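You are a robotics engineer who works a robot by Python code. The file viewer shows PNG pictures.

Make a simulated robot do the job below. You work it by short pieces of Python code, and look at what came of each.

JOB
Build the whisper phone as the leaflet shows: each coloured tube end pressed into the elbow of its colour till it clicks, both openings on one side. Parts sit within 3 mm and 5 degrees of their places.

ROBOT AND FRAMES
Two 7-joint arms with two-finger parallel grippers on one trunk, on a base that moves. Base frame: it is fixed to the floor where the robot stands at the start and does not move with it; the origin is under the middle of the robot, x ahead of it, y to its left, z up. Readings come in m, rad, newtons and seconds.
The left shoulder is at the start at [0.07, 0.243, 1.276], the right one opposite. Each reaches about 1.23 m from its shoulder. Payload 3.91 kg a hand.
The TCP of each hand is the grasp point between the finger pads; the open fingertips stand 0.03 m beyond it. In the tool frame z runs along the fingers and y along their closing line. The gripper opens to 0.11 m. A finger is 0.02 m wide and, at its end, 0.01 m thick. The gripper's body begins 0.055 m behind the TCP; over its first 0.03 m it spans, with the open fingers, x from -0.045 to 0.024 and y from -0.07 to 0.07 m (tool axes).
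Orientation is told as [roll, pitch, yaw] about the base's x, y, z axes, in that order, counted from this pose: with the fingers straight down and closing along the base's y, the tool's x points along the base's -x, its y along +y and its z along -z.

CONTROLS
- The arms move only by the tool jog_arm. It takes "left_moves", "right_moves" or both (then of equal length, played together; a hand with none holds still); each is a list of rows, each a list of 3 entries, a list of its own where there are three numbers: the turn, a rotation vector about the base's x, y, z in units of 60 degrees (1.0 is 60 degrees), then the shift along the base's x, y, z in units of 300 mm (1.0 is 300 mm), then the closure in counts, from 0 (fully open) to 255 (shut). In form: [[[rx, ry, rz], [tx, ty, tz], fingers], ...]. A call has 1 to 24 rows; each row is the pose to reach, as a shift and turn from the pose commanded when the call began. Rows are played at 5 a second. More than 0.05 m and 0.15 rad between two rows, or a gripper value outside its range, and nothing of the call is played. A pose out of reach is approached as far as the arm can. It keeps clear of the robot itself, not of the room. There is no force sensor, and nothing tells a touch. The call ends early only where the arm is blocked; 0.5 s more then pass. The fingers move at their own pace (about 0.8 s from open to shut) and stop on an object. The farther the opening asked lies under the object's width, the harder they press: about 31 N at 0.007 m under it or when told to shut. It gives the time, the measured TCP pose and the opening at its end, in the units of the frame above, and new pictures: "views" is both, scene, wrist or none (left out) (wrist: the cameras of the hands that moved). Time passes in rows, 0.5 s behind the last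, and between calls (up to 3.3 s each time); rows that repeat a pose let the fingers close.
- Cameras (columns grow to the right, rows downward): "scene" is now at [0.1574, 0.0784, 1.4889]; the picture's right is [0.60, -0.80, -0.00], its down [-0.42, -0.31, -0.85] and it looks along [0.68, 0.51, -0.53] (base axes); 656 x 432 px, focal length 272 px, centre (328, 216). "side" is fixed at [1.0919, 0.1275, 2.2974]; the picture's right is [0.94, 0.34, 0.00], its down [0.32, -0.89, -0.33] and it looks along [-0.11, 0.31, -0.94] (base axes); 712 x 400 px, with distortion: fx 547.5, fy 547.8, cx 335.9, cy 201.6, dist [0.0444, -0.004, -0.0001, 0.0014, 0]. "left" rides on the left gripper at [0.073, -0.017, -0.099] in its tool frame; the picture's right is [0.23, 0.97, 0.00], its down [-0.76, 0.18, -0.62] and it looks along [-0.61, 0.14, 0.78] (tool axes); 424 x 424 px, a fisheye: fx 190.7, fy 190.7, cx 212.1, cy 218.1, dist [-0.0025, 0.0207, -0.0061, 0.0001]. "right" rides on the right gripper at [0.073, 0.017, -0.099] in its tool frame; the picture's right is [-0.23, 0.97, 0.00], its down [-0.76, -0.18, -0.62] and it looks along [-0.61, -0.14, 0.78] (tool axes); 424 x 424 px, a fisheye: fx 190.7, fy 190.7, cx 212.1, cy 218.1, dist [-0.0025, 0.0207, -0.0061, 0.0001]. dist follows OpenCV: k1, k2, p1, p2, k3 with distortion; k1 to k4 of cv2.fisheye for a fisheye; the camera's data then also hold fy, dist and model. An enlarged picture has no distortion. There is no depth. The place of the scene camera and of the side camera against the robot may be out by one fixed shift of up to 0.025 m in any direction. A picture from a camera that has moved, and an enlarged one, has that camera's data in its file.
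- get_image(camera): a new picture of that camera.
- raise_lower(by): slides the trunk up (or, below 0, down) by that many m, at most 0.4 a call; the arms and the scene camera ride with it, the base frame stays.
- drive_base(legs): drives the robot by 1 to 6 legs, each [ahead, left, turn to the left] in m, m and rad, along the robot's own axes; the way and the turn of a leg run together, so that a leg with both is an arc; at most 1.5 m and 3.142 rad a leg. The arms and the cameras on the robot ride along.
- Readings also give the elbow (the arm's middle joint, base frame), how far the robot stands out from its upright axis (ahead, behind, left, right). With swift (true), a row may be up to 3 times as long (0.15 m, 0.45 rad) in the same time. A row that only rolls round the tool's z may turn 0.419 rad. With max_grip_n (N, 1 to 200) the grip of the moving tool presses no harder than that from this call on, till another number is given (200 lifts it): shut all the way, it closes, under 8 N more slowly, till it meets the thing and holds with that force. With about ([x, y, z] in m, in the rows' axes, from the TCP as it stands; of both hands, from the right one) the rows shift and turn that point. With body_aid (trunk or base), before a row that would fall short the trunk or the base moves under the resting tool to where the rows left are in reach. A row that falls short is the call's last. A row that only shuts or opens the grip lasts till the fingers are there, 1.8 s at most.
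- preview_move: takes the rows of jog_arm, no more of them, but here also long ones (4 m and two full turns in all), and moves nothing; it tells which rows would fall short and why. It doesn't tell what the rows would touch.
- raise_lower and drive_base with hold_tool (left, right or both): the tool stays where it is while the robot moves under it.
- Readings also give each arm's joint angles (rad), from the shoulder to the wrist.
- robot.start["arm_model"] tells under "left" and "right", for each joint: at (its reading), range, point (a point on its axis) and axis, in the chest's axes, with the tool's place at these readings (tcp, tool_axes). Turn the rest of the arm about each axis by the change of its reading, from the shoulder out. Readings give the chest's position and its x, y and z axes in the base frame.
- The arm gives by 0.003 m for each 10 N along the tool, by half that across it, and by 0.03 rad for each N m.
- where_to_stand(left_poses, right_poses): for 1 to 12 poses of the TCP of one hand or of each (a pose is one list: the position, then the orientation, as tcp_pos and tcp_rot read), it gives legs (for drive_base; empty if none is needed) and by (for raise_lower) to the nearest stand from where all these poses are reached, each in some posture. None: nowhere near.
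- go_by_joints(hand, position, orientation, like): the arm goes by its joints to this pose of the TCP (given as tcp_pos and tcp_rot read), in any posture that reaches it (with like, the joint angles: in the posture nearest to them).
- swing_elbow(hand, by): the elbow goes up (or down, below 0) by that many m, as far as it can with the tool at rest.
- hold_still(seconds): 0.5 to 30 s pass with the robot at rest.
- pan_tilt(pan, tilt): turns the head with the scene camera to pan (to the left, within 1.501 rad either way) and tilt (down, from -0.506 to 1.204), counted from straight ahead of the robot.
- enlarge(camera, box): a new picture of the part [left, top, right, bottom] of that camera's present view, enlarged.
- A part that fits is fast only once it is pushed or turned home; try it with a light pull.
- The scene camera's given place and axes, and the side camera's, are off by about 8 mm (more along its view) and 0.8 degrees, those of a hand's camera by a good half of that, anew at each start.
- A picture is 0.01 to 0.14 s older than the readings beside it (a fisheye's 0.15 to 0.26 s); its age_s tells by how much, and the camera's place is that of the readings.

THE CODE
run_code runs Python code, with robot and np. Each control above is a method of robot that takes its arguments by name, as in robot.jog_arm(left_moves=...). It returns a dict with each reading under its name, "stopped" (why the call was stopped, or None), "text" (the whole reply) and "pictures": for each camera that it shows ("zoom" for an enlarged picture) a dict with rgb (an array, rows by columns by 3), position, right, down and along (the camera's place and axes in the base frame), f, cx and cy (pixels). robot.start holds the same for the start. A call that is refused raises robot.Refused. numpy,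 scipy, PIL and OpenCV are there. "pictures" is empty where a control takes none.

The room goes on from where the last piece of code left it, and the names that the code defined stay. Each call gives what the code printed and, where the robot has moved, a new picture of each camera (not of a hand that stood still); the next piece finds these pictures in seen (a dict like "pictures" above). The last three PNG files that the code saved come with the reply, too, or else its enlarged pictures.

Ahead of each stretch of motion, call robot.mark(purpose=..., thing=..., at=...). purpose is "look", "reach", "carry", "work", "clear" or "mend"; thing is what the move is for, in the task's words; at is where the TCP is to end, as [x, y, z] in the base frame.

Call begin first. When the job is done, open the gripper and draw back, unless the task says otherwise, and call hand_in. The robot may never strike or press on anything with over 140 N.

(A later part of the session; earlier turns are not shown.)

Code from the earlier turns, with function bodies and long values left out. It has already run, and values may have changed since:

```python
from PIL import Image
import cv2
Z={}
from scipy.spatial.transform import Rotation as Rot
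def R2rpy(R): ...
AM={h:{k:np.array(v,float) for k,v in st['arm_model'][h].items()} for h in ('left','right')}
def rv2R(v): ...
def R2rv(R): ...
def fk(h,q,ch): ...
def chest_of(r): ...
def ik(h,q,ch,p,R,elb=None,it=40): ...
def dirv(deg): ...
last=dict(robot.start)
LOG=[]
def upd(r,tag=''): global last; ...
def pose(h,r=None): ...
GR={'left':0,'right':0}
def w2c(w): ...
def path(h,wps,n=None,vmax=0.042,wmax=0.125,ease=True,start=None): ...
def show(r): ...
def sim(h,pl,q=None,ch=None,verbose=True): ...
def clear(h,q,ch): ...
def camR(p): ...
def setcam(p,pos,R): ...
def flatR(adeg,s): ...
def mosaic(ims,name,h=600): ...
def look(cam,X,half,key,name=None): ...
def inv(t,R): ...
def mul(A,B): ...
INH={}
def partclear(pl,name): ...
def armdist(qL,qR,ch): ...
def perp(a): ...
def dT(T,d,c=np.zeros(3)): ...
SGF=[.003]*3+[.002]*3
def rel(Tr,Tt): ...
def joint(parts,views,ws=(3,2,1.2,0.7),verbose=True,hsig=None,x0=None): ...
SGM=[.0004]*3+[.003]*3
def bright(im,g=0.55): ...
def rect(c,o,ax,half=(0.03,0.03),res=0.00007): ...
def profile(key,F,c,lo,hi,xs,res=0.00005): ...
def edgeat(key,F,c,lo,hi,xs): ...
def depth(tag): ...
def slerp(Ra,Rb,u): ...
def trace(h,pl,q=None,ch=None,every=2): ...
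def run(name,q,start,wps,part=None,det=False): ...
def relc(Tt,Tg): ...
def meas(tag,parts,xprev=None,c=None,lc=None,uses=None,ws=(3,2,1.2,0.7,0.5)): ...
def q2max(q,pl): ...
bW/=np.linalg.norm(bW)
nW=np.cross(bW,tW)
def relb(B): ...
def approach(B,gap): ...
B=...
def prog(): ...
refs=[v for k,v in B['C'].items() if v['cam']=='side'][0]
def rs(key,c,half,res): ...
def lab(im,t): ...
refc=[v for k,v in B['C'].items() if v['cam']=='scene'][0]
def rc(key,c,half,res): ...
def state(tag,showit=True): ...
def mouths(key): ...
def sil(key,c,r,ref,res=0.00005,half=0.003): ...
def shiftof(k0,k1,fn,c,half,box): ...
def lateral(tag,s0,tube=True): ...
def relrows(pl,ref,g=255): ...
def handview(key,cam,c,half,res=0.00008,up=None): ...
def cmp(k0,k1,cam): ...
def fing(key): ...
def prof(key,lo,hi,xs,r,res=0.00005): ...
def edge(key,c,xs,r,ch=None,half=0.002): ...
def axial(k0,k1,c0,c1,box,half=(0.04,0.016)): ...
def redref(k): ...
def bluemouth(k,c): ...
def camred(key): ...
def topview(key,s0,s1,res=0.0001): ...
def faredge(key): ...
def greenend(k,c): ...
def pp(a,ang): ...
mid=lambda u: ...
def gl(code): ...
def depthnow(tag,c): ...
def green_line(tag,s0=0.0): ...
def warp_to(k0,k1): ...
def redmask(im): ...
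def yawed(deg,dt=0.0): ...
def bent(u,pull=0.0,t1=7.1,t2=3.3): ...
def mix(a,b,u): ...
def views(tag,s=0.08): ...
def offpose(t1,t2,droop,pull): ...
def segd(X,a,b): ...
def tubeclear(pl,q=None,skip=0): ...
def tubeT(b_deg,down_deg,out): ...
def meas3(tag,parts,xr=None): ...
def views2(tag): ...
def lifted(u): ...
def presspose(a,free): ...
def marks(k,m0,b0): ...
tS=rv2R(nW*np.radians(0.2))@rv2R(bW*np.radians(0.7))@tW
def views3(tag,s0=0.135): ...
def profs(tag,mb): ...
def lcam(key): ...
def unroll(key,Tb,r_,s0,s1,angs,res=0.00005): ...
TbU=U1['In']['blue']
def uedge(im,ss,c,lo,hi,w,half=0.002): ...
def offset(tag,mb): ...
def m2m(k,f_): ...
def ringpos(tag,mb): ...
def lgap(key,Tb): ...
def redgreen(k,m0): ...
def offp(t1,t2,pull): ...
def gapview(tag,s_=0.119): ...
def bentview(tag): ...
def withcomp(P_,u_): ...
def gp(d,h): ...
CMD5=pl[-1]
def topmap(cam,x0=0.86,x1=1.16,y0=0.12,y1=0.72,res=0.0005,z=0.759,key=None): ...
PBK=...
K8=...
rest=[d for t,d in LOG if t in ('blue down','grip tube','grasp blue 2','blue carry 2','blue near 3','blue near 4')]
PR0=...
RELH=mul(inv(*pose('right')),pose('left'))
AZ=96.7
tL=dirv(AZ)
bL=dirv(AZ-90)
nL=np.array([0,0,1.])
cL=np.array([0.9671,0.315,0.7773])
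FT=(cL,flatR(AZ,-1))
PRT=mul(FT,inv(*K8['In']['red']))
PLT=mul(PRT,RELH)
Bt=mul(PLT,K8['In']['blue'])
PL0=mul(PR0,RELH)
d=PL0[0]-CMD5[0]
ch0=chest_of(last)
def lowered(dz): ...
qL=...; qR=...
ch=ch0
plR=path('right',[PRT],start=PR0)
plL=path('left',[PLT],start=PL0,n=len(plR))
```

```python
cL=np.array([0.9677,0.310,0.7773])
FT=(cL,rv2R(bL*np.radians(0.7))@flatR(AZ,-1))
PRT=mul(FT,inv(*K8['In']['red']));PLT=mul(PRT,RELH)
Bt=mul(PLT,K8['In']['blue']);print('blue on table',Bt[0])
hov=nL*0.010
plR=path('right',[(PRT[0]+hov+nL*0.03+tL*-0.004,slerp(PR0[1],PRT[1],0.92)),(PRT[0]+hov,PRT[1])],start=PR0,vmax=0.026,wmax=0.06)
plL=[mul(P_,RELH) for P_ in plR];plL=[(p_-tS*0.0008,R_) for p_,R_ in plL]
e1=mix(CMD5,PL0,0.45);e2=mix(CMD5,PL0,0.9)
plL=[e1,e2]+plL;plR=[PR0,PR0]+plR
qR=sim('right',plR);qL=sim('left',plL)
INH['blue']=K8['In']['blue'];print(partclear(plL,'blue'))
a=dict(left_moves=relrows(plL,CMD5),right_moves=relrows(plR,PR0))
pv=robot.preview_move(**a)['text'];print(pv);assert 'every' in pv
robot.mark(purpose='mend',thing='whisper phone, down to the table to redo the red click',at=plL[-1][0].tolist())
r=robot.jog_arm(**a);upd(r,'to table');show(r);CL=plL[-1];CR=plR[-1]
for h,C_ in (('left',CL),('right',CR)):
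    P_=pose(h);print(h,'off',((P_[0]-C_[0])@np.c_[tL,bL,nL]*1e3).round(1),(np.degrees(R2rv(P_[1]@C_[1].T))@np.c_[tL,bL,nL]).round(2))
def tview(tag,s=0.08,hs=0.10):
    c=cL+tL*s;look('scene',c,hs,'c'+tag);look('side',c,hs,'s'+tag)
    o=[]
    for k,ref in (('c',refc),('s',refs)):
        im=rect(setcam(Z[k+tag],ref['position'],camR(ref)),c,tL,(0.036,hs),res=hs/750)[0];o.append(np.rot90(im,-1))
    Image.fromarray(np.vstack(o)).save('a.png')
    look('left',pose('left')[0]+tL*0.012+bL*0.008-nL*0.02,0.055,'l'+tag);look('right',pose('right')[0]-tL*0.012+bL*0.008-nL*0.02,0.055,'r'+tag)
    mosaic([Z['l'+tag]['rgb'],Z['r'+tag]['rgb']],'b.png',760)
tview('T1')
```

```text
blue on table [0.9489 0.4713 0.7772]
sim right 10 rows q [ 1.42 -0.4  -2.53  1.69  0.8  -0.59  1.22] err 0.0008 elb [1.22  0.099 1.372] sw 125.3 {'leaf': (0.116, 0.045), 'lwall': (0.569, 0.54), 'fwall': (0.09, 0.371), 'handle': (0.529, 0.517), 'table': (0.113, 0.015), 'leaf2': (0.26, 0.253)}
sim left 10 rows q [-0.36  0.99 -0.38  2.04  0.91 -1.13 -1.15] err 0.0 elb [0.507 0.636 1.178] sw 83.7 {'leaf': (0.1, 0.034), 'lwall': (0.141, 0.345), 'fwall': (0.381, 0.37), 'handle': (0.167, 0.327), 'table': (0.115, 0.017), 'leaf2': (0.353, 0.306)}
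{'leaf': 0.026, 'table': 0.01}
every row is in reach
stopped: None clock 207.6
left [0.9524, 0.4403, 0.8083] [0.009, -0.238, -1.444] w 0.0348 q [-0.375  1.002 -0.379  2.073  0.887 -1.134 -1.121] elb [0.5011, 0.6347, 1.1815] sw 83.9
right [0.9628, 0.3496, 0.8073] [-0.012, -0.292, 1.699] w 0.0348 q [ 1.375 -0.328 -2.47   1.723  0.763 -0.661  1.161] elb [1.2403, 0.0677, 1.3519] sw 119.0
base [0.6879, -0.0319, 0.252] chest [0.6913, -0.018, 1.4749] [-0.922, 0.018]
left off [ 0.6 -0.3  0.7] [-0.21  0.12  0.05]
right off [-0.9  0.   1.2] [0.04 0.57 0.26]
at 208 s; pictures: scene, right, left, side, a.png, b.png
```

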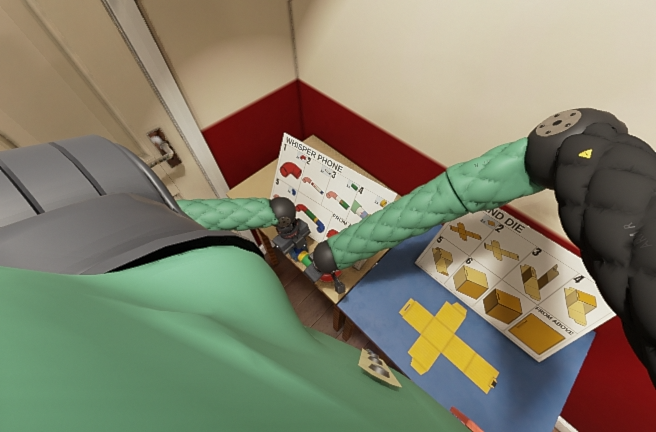

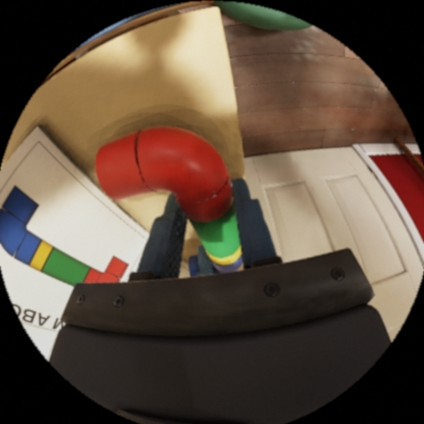

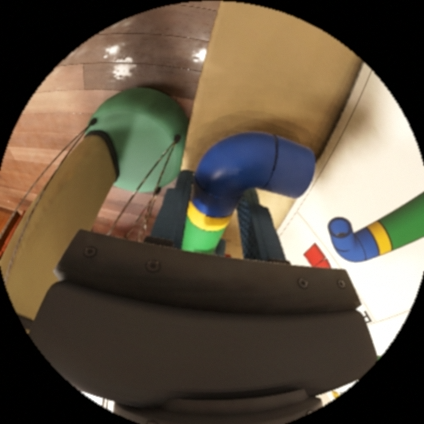

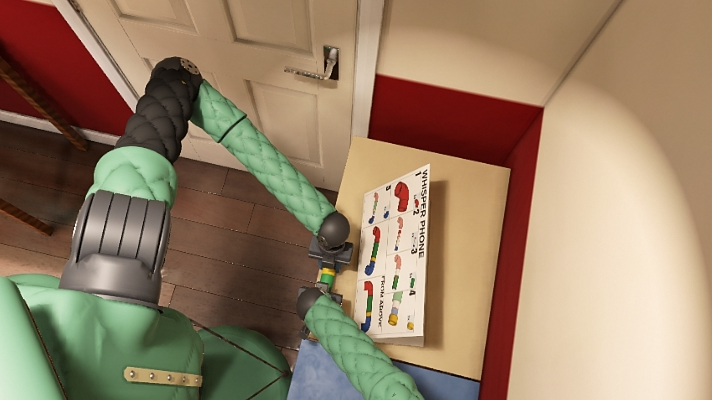

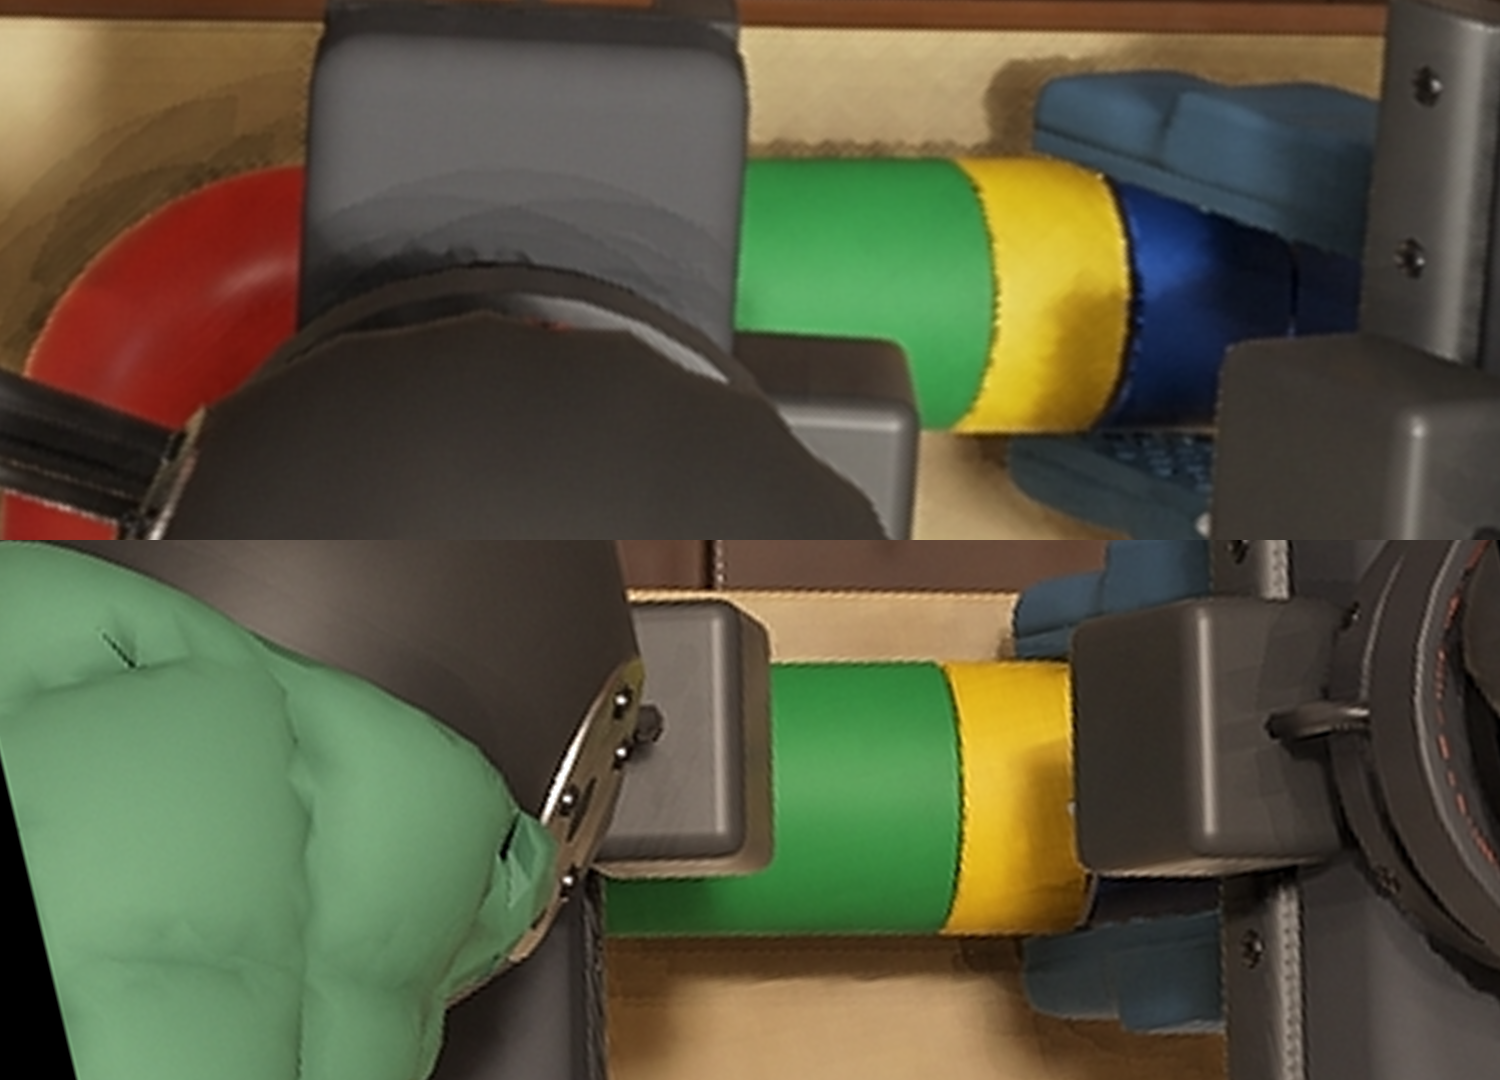

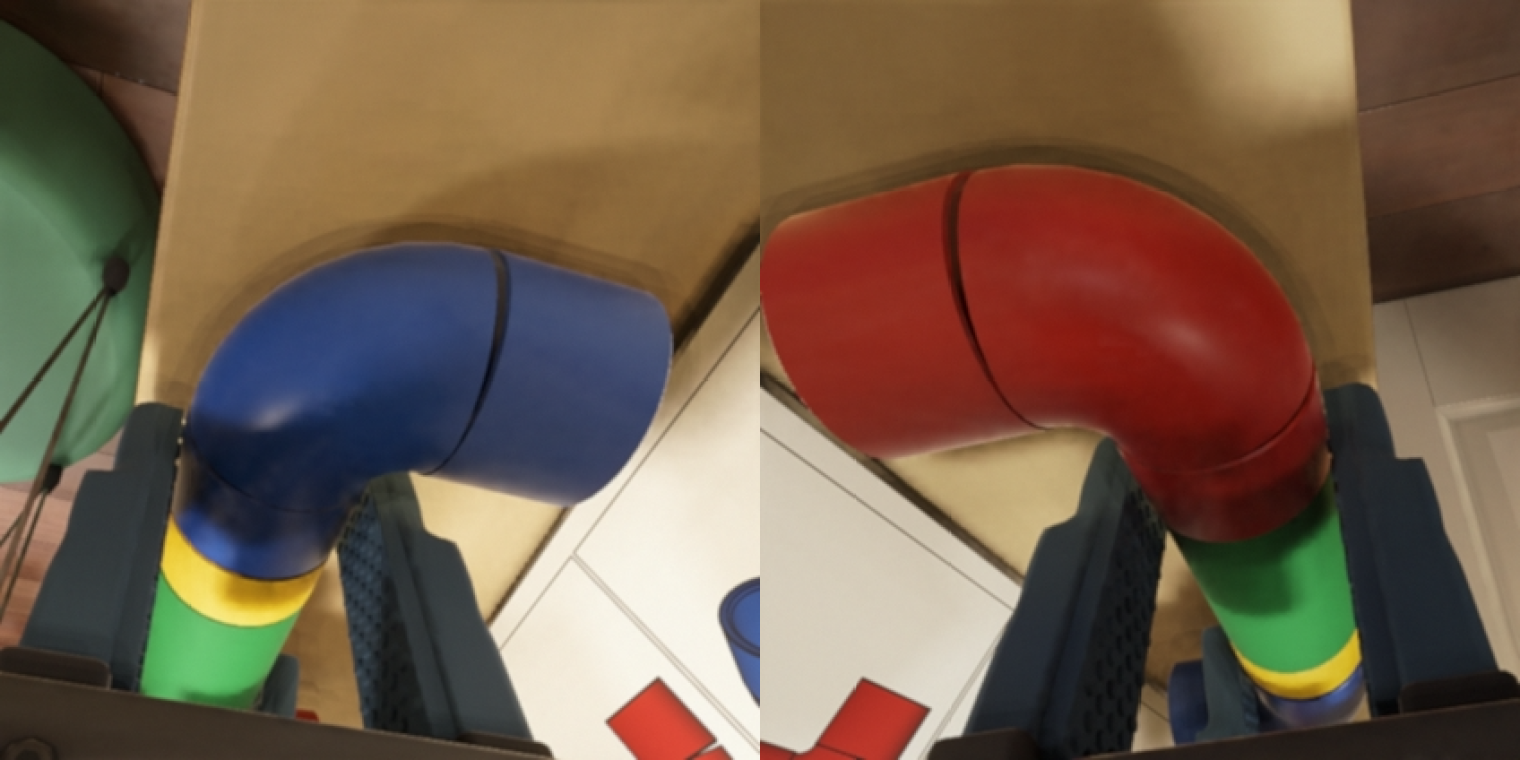

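```python
def ag(T_): return -T_[0][0]/T_[1][0,0]
dR=ag(K8['In']['red'])-0.0312;dL=ag(K8['In']['blue'])-0.0310;print(dR,dL,pose('left')[0][2]-PLT[0][2],pose('right')[0][2]-PRT[0][2])
def mv(C_,t=0,b=0,n=0): return (C_[0]+(tL*t+bL*b+nL*n)*1e-3,C_[1])
def both(plL,plR,gl,gr,tag,**kw):
    global CL,CR
    a={}
    for h,pl_,g_,C_ in (('left',plL,gl,CL),('right',plR,gr,CR)):
        if pl_ is None: continue
        gs=g_ if np.ndim(g_) else [g_]*len(pl_);rw=relrows(pl_,C_)
        for x_,gg in zip(rw,gs): x_[2]=int(round(gg))
        a[h+'_moves']=rw;GR[h]=rw[-1][2]
    r=robot.jog_arm(**a,**kw);upd(r,tag);print('stopped',r['stopped'],'clock',last['clock'])
    if plL is not None: CL=plL[-1]
    if plR is not None: CR=plR[-1]
    for h,C_ in (('left',CL),('right',CR)):
        P_=pose(h);print(h,'at',((P_[0]-cL)@np.c_[tL,bL,nL]*1e3).round(1),'off',((P_[0]-C_[0])@np.c_[tL,bL,nL]*1e3).round(1),(np.degrees(R2rv(P_[1]@C_[1].T))@np.c_[tL,bL,nL]).round(2),'w',last[h+'_width'],np.round(last[h+'_joint angles'],2))
    return r
go=w2c(0.046)
tl,tr=dL*1e3+0.8,-dR*1e3-0.5
plL=[mv(CL,0.4,0,-7),mv(CL,0.8,0,-10.6),mv(CL,0.8,0,-10.6),mv(CL,(tl+0.8)/2,0,-10.6),mv(CL,tl,0,-10.6),mv(CL,tl,0,-10.6),mv(CL,tl,0,-10.6)]
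plR=[mv(CR,0,0,-7),mv(CR,0,0,-11),mv(CR,0,0,-11),mv(CR,tr*0.6,0,-11),mv(CR,tr,0,-11),mv(CR,tr,0,-11),mv(CR,tr,0,-11)]
gs=[255,255,go,go,go,go,255]
robot.mark(purpose='mend',thing='both elbows, gripped afresh on the table',at=plR[-1][0].tolist())
r=both(plL,plR,gs,gs,'down and regrip',max_grip_n=200)
tview('T2')
```

```text
0.014909623830222714 0.005045314053542534 0.01042783369731659 0.011153411403368674
stopped None clock 210.7
left at [137.6  -0.6  21.7] off [ 1.2 -0.9  2. ] [ 0.24  0.29 -0.46] w 0.0354 [-0.36  1.   -0.39  2.04  0.89 -1.13 -1.15]
right at [24.1  1.  19.7] off [-1.3  1.3  1.9] [-0.13  0.17  0.15] w 0.0348 [ 1.29 -0.23 -2.4   1.72  0.75 -0.74  1.03]
at 211 s; pictures: scene, right, left, side, a.png, b.png
```

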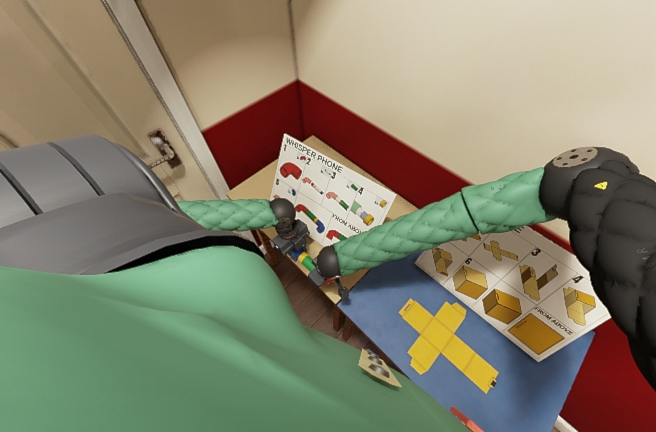

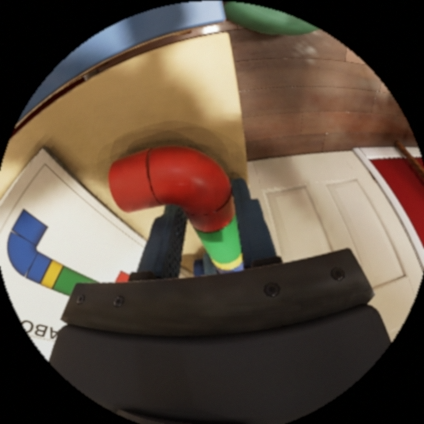

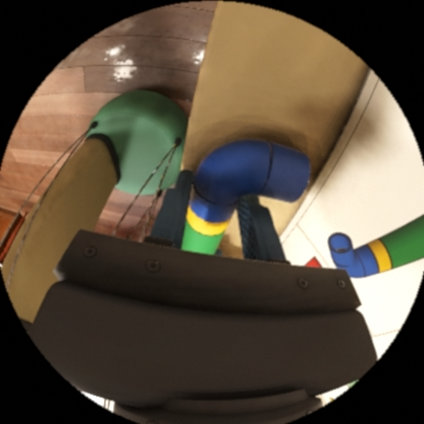

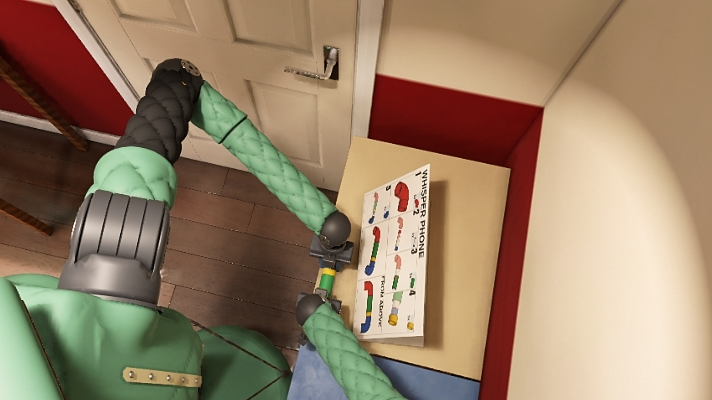

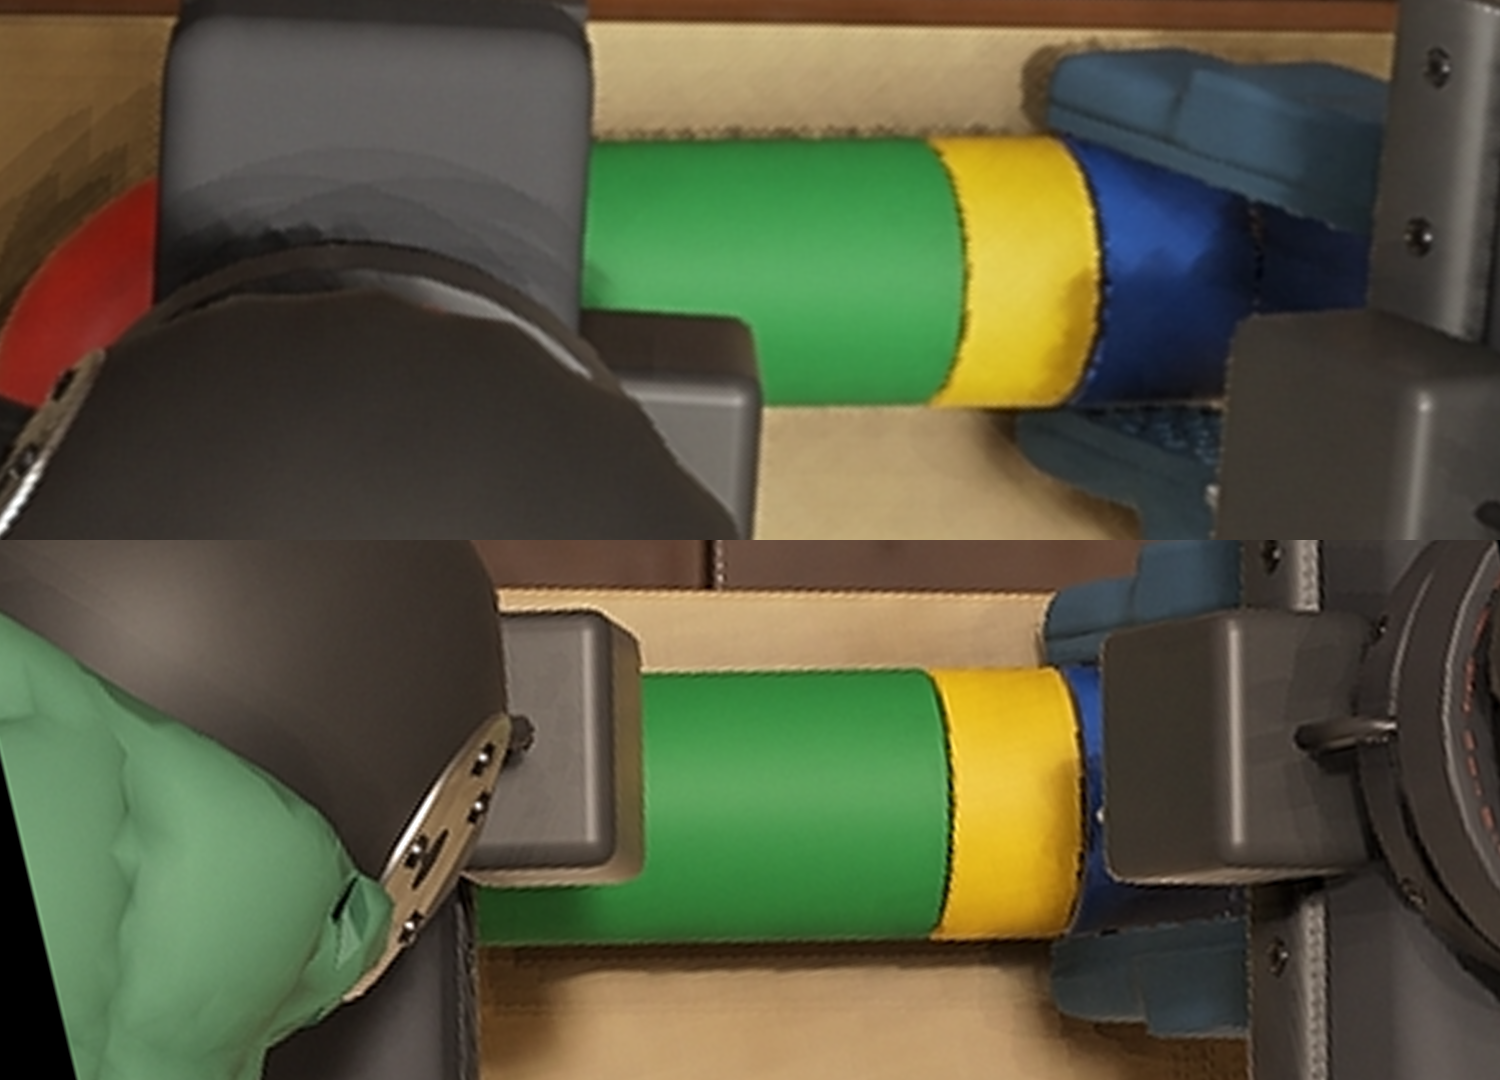

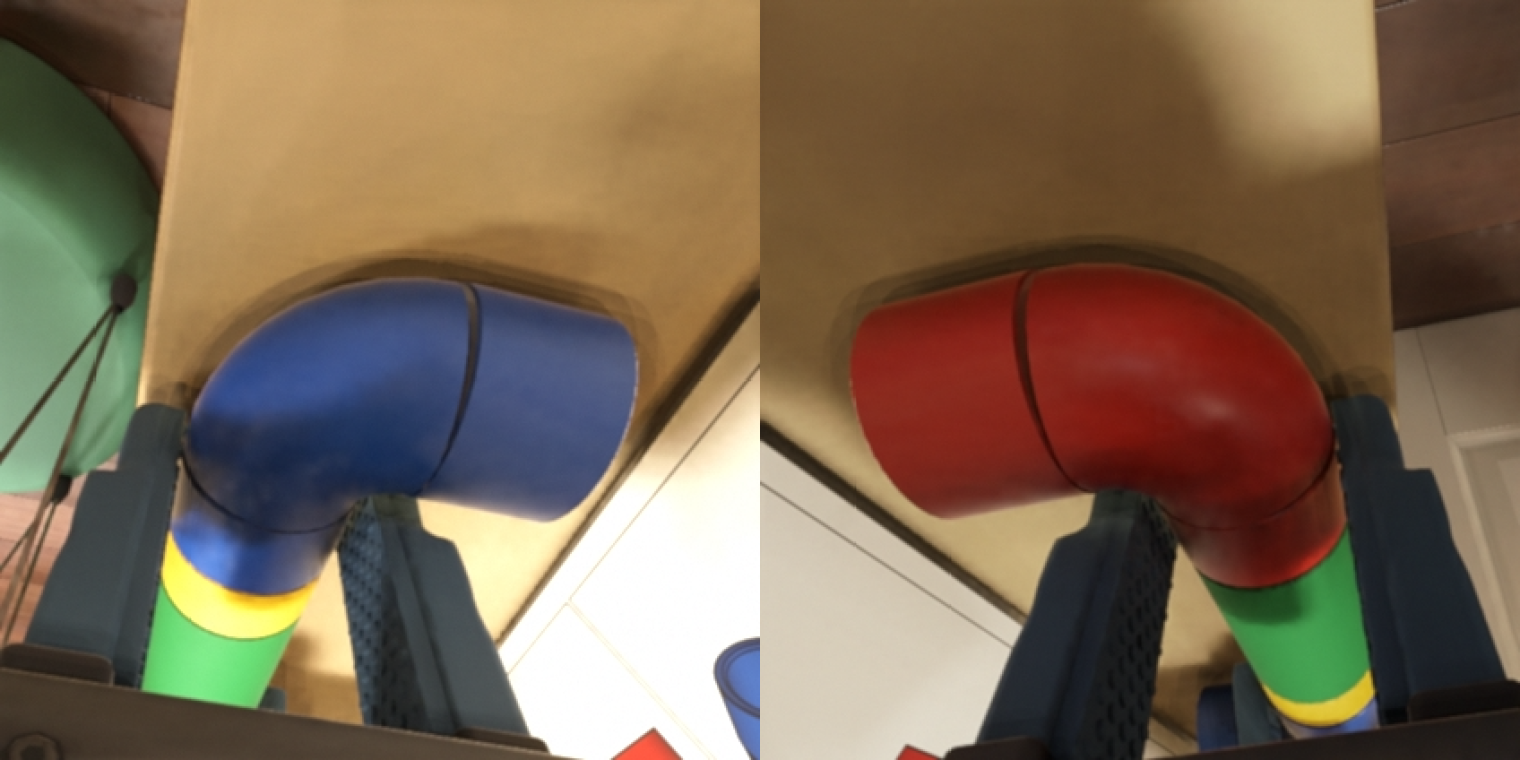

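```python
def tmeas(tag,parts,prev,uses=None,ws=(3,2,1.2,0.7,0.5),verbose=True,cams='lrsc'):
    views={k+tag:dict(sig=SGM if k in 'lr' else SGF) for k in 'lrsc'}
    for k,u in (uses or {}).items(): views[k+tag]['use']=u
    G=joint(parts,views,x0=np.r_[np.zeros(6*len(parts)),prev['x'][-30:]],ws=ws,verbose=verbose);im=G['ims']
    g=lambda k:im.get(k,cv2.resize(Z[k]['rgb'],None,fx=2,fy=2))
    mosaic([g('l'+tag),g('r'+tag)],'a.png',760);mosaic([g('s'+tag)[:,250:1150],g('c'+tag)[:,150:1150]],'b.png',796)
    M_=np.c_[tL,bL,nL]
    for k,T_ in G['T'].items():
        ax=T_[1][:,0] if k=='red' else -T_[1][:,0] if k=='blue' else T_[1][:,2]
        o=T_[0]+(T_[1][:,0]*0.042 if k in('red','blue') else 0)
        print(k,'mouth' if k in('red','blue') else 'start',((o-cL)@M_*1e3).round(2),'axis b,n',np.degrees(ax@M_[:,1:]).round(2),('roll %.2f'%np.degrees(T_[1][2,1]) if k in('red','blue') else ''))
    return G
PBT=dict(PBK,red=dict(PBK['red'],T=dT(B['In']['red'],np.r_[0.0,0,0.001,0,0,0])),blue=dict(PBK['blue'],T=dT(TbU,np.r_[0.0,0,-0.001,0,0,0])))
T2=tmeas('T2',PBT,K8,uses=dict(l=dict(red=[],tube=[]),r=dict(tube=[],blue=[]),s=dict(tube=[]),c=dict(tube=[])))
print(rel(T2['T']['red'],T2['T']['tube']));print(relb(T2));print(ag(T2['In']['red']),ag(T2['In']['blue']))
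```

```text
lT2 green {-1: (18, 0.06), 1: (13, 0.01)}
lT2 ring {-1: (6, 0.41), 0: (25, 0.1), 1: (17, 0.11)}
lT2 blue {-1: (74, 0.27), 0: (26, 0.16), 1: (28, 0.2)}
rT2 red {-1: (74, 0.16), 0: (22, 0.18), 1: (28, 0.09)}
rT2 green {-1: (28, 0.07), 0: (4, 0.1), 1: (20, 0.07)}
rT2 ring {-1: (5, 0.05), 0: (9, 0.05), 1: (7, 0.24)}
sT2 green {-1: (45, 0.03), 1: (24, 0.09)}
sT2 ring {-1: (16, 0.04), 0: (23, 0.08), 1: (8, 0.18)}
sT2 blue {-1: (1, 0.9), 0: (5, 0.52)}
cT2 red {-1: (2, 0.77)}
cT2 green {-1: (29, 0.16), 1: (29, 0.16)}
cT2 ring {-1: (16, 0.53), 0: (22, 0.17), 1: (30, 0.24)}
cT2 blue {-1: (8, 0.56), 0: (21, 0.05), 1: (7, 0.14)}
  d red [-1.6   0.1  -0.01] [ 0.65  1.24 -0.42]
  d tube [-0.15  0.18  0.  ] [-0.4  -0.34 -0.  ]
  d green [-0.13  0.13  0.17] [ 0.01 -0.04 -0.  ]
  d ring [-0.02  0.06 -0.28] [0.06 0.21 0.  ]
  d blue [-0.21 -0.11  1.11] [-0.59 -0.6   0.66]
  d lT2 [-0.04 -0.14  0.4 ] [ 0.1   0.05 -0.01]
  d rT2 [0.09 0.14 0.22] [ 0.    0.04 -0.05]
  d sT2 [ 0.41 -1.46  0.37] [0.06 0.03 0.05]
  d cT2 [ 0.23 -2.74  2.17] [0.07 0.02 0.  ]
  d right hand [-3.85  0.14  1.27] [-0.02  0.06 -0.07]
red mouth [42.74  0.88  0.68] axis b,n [-0.74  1.01] roll 0.09
tube start [22.55  0.99  0.14] axis b,n [-0.88  0.48] 
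green start [43.11  0.54  0.19] axis b,n [-0.92  0.49] 
ring start [104.66  -0.3    0.77] axis b,n [-0.67  0.54] 
blue mouth [121.36  -0.43   0.83] axis b,n [-1.05  0.22] roll -0.49
gap -20.20  b -0.15  z(-n) 0.18 mm; tilt b -0.14 z 0.53 deg
gap -21.17  b 0.11  z(-n) 0.14 mm; tilt b -0.16 z 0.26; roll 0.58 deg
0.033017039797598305 0.030730011476693707
at 211 s; pictures: a.png, b.png
```

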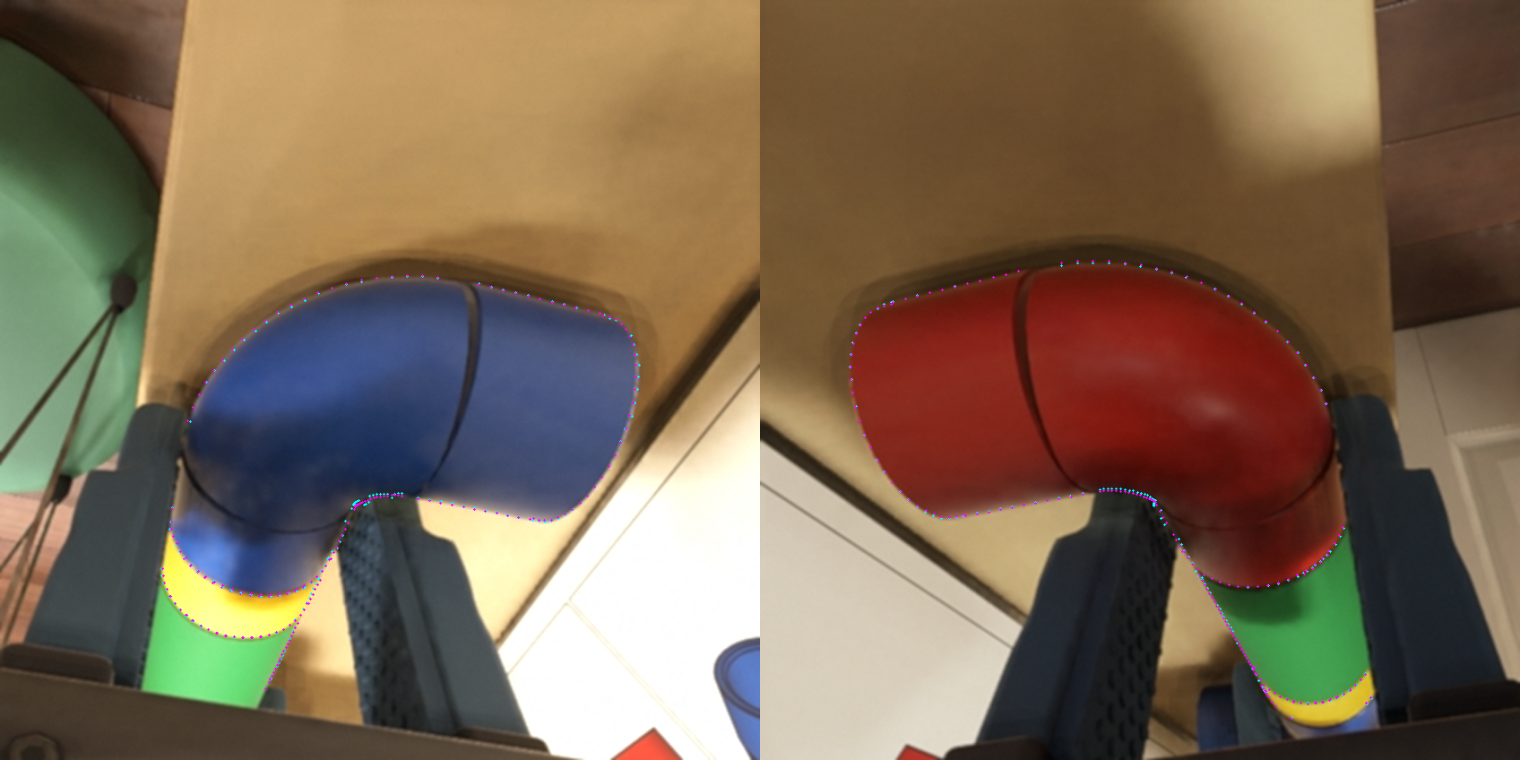

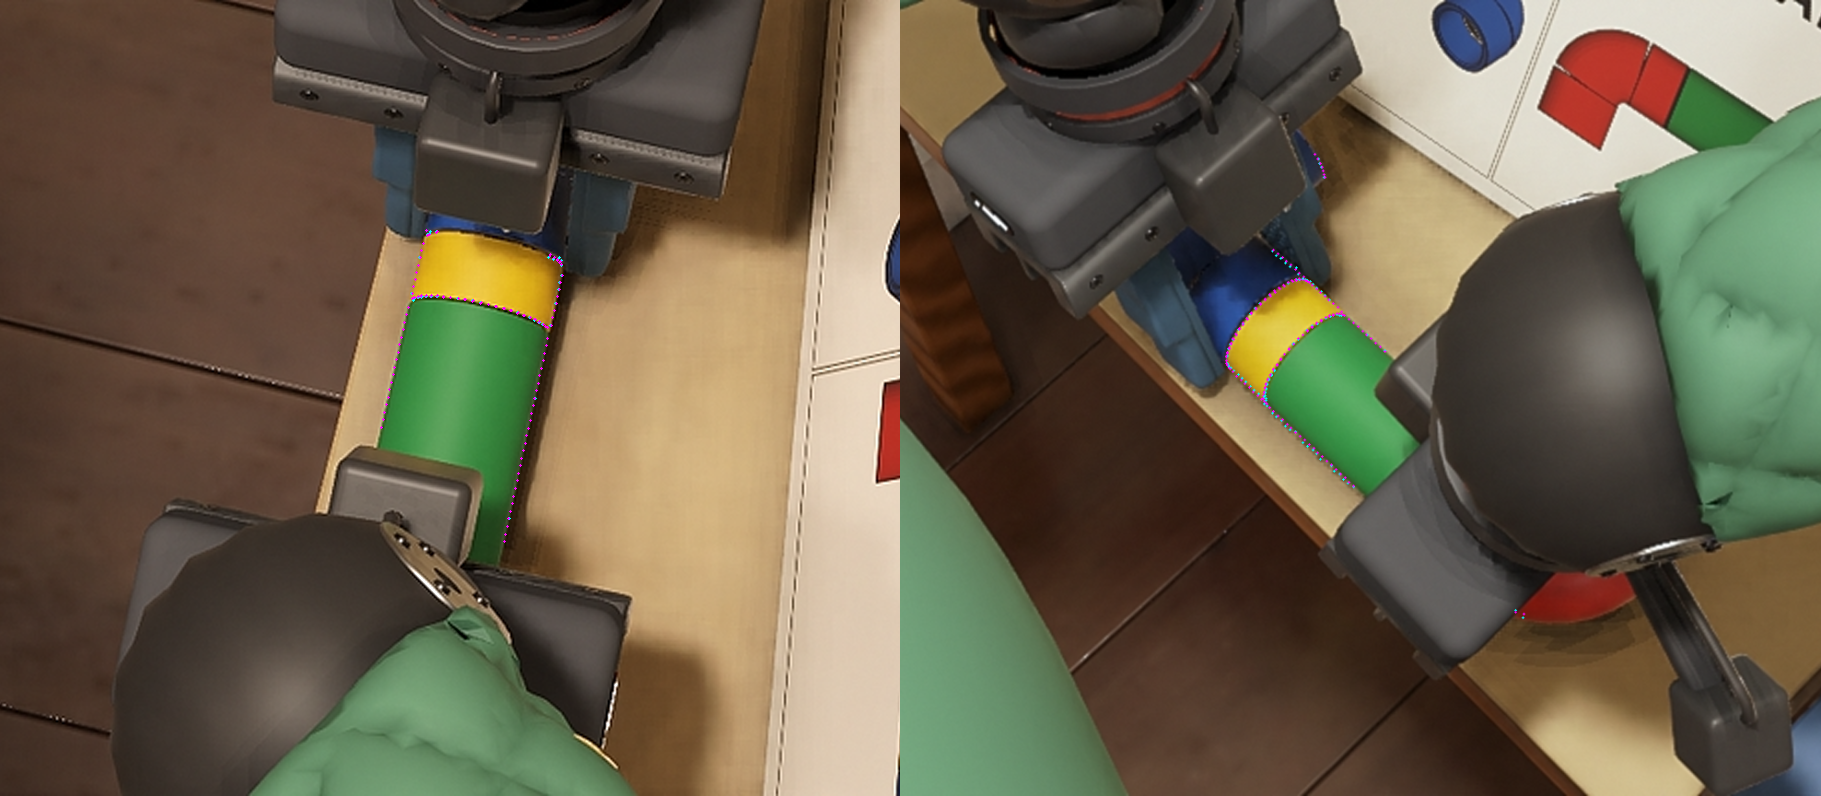

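```python
robot.mark(purpose='work',thing='light pull to check the red click',at=mv(CR,-4)[0].tolist())
r=both(None,[mv(CR,-2),mv(CR,-4)],None,255,'pull red T')
tview('T3')
def wdiff(k0,k1):
    w=warp_to(k0,k1);return [bright(w,0.7),np.clip(128+2*(w.astype(float)-Z[k0]['rgb']),0,255).astype(np.uint8)]
mosaic(wdiff('rT2','rT3')+wdiff('lT2','lT3'),'c.png',480)
```

```text
stopped None clock 211.5
left at [137.8  -0.7  21.7] off [ 1.4 -1.   2. ] [ 0.24  0.4  -0.57] w 0.0354 [-0.36  1.   -0.39  2.04  0.9  -1.13 -1.15]
right at [19.4 -0.2 19.4] off [-2.   0.   1.6] [-0.13  0.17  0.09] w 0.0348 [ 1.25 -0.18 -2.36  1.74  0.74 -0.78  0.98]
at 212 s; pictures: scene, right, side, a.png, b.png, c.png
```

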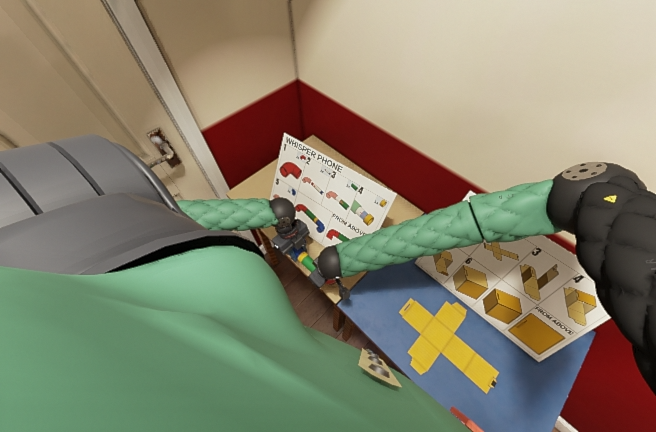

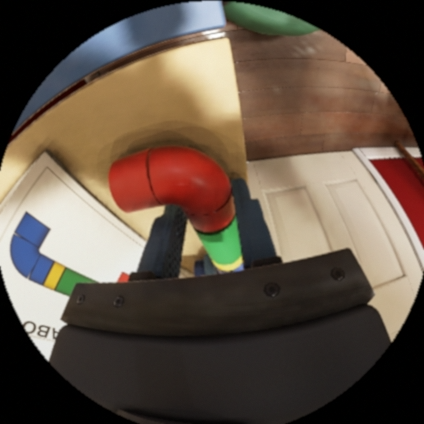

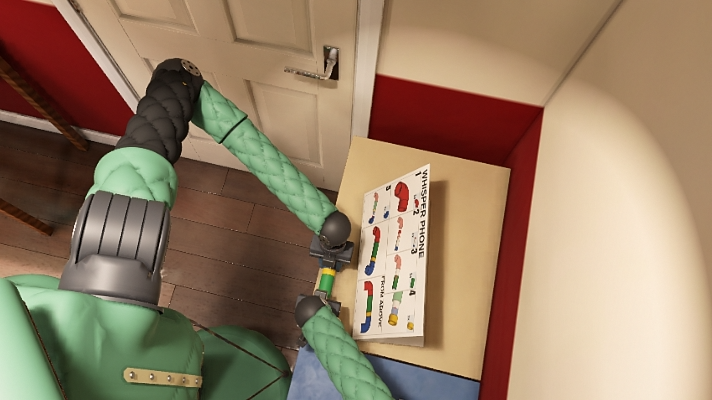

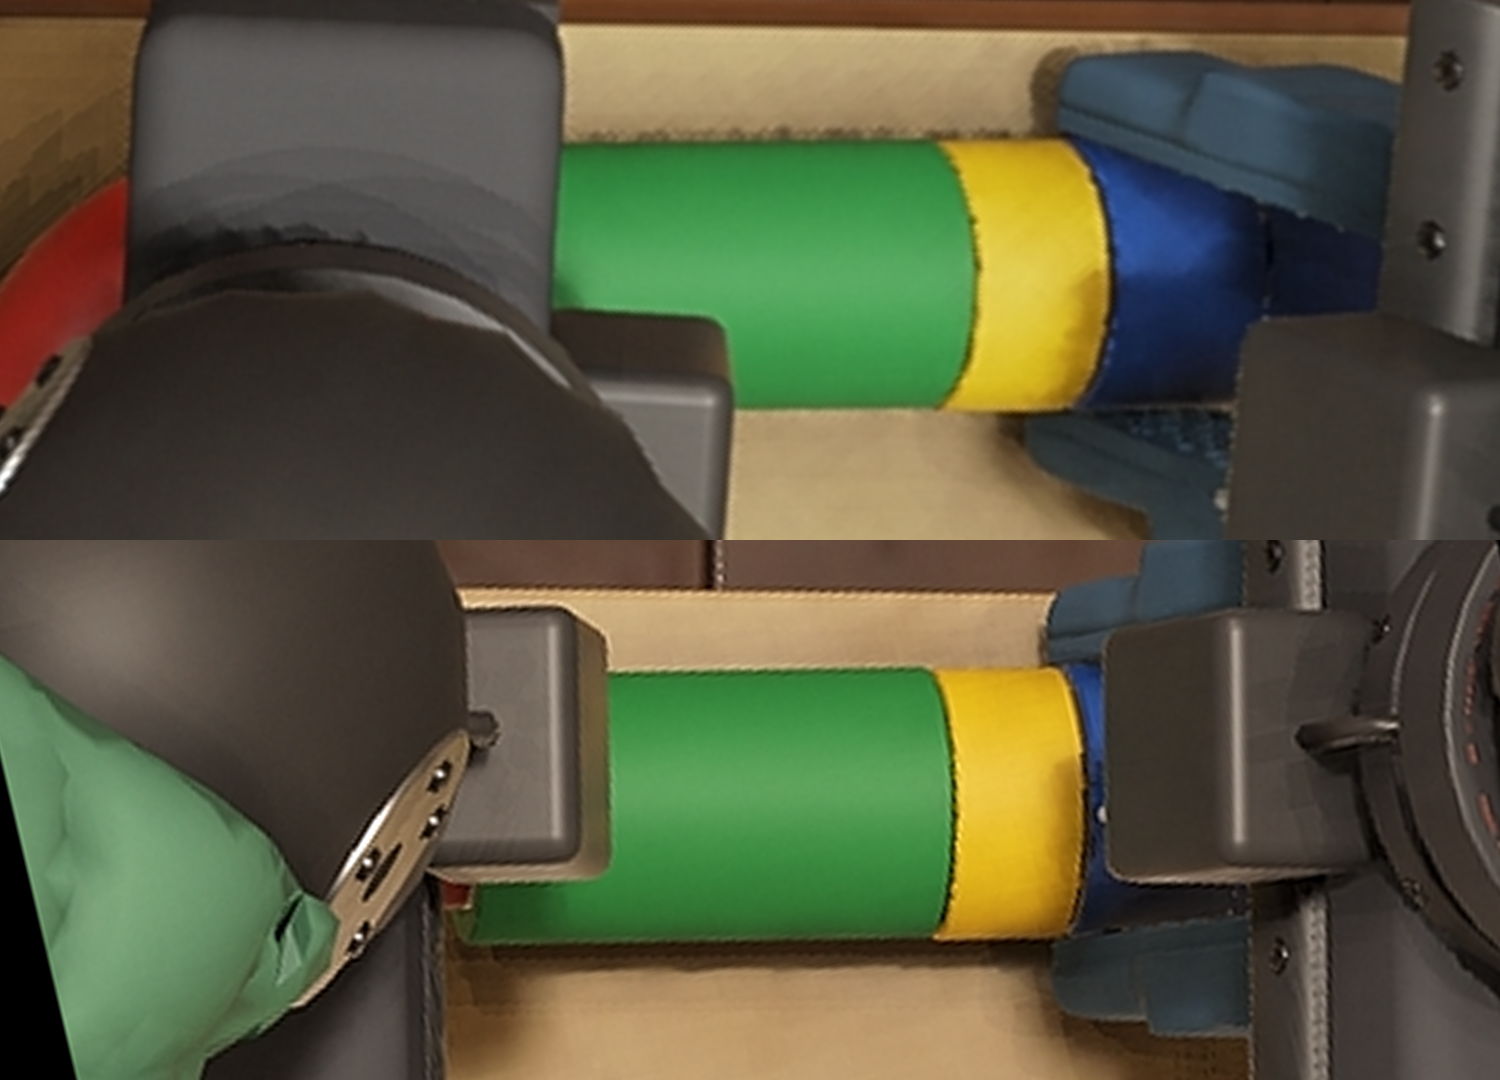

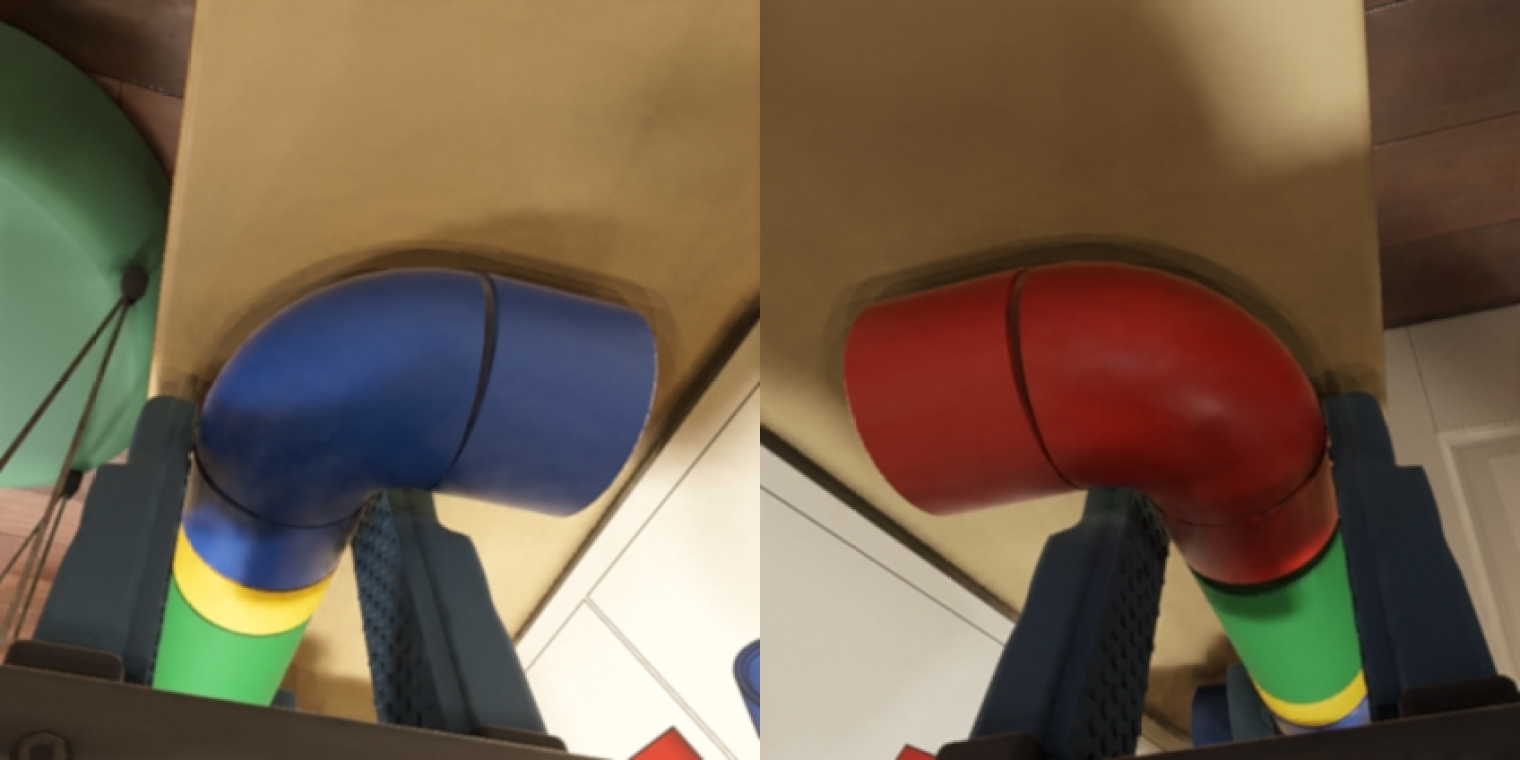

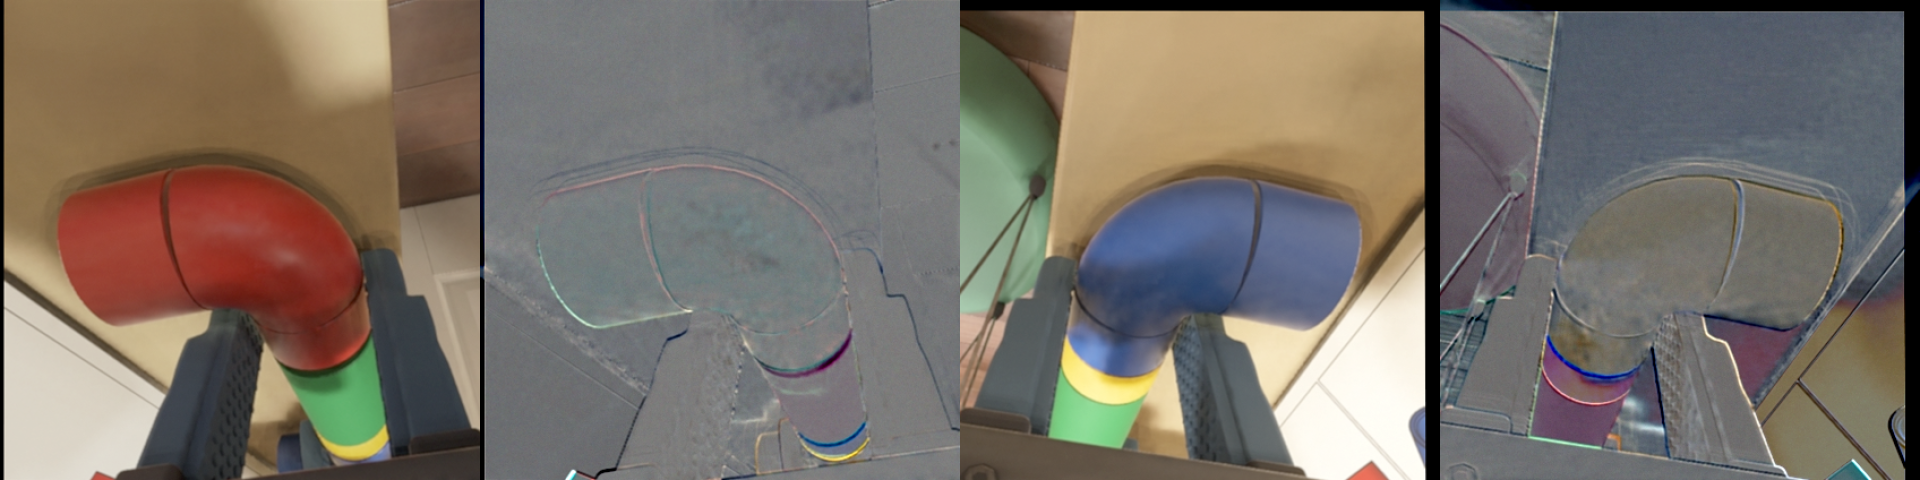

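```python
CRred=mv(CR,-33)
plR=[mv(CR,-6,0.3,0.3),mv(CR,-17,0.4,0.5),mv(CR,-28,0.3,0.3),CRred,CRred,CRred,mv(CR,-25,0.3),mv(CR,-10,0.6),mv(CR,-1.2,0.6),mv(CR,-1.2,0.6),mv(CR,-1.2,0.6)]
go=w2c(0.047)
gs=[255]*5+[go]*5+[255]
sim('right',plR)
robot.mark(purpose='mend',thing='red elbow off, then the tube by its red band',at=plR[-1][0].tolist())
r=both(None,plR,None,gs,'red off, grip band')
tview('T4',0.06,0.11)
```

```text
sim right 11 rows q [ 1.25 -0.19 -2.37  1.71  0.77 -0.77  0.96] err 0.0 elb [1.255 0.004 1.285] sw 106.7 {'leaf': (0.113, 0.043), 'lwall': (0.59, 0.56), 'fwall': (0.113, 0.403), 'handle': (0.55, 0.54), 'table': (0.102, 0.004), 'leaf2': (0.198, 0.244)}
stopped None clock 215.1
left at [138.   -0.9  21.7] off [ 1.6 -1.2  2. ] [ 0.13  0.4  -0.43] w 0.0354 [-0.37  1.   -0.39  2.04  0.89 -1.12 -1.15]
right at [19.4 -0.8 19.6] off [-0.8 -1.2  1.8] [-0.19 -0.06  0.14] w 0.0255 [ 1.13 -0.08 -2.23  1.74  0.72 -0.9   0.8 ]
at 215 s; pictures: scene, right, side, a.png, b.png
```

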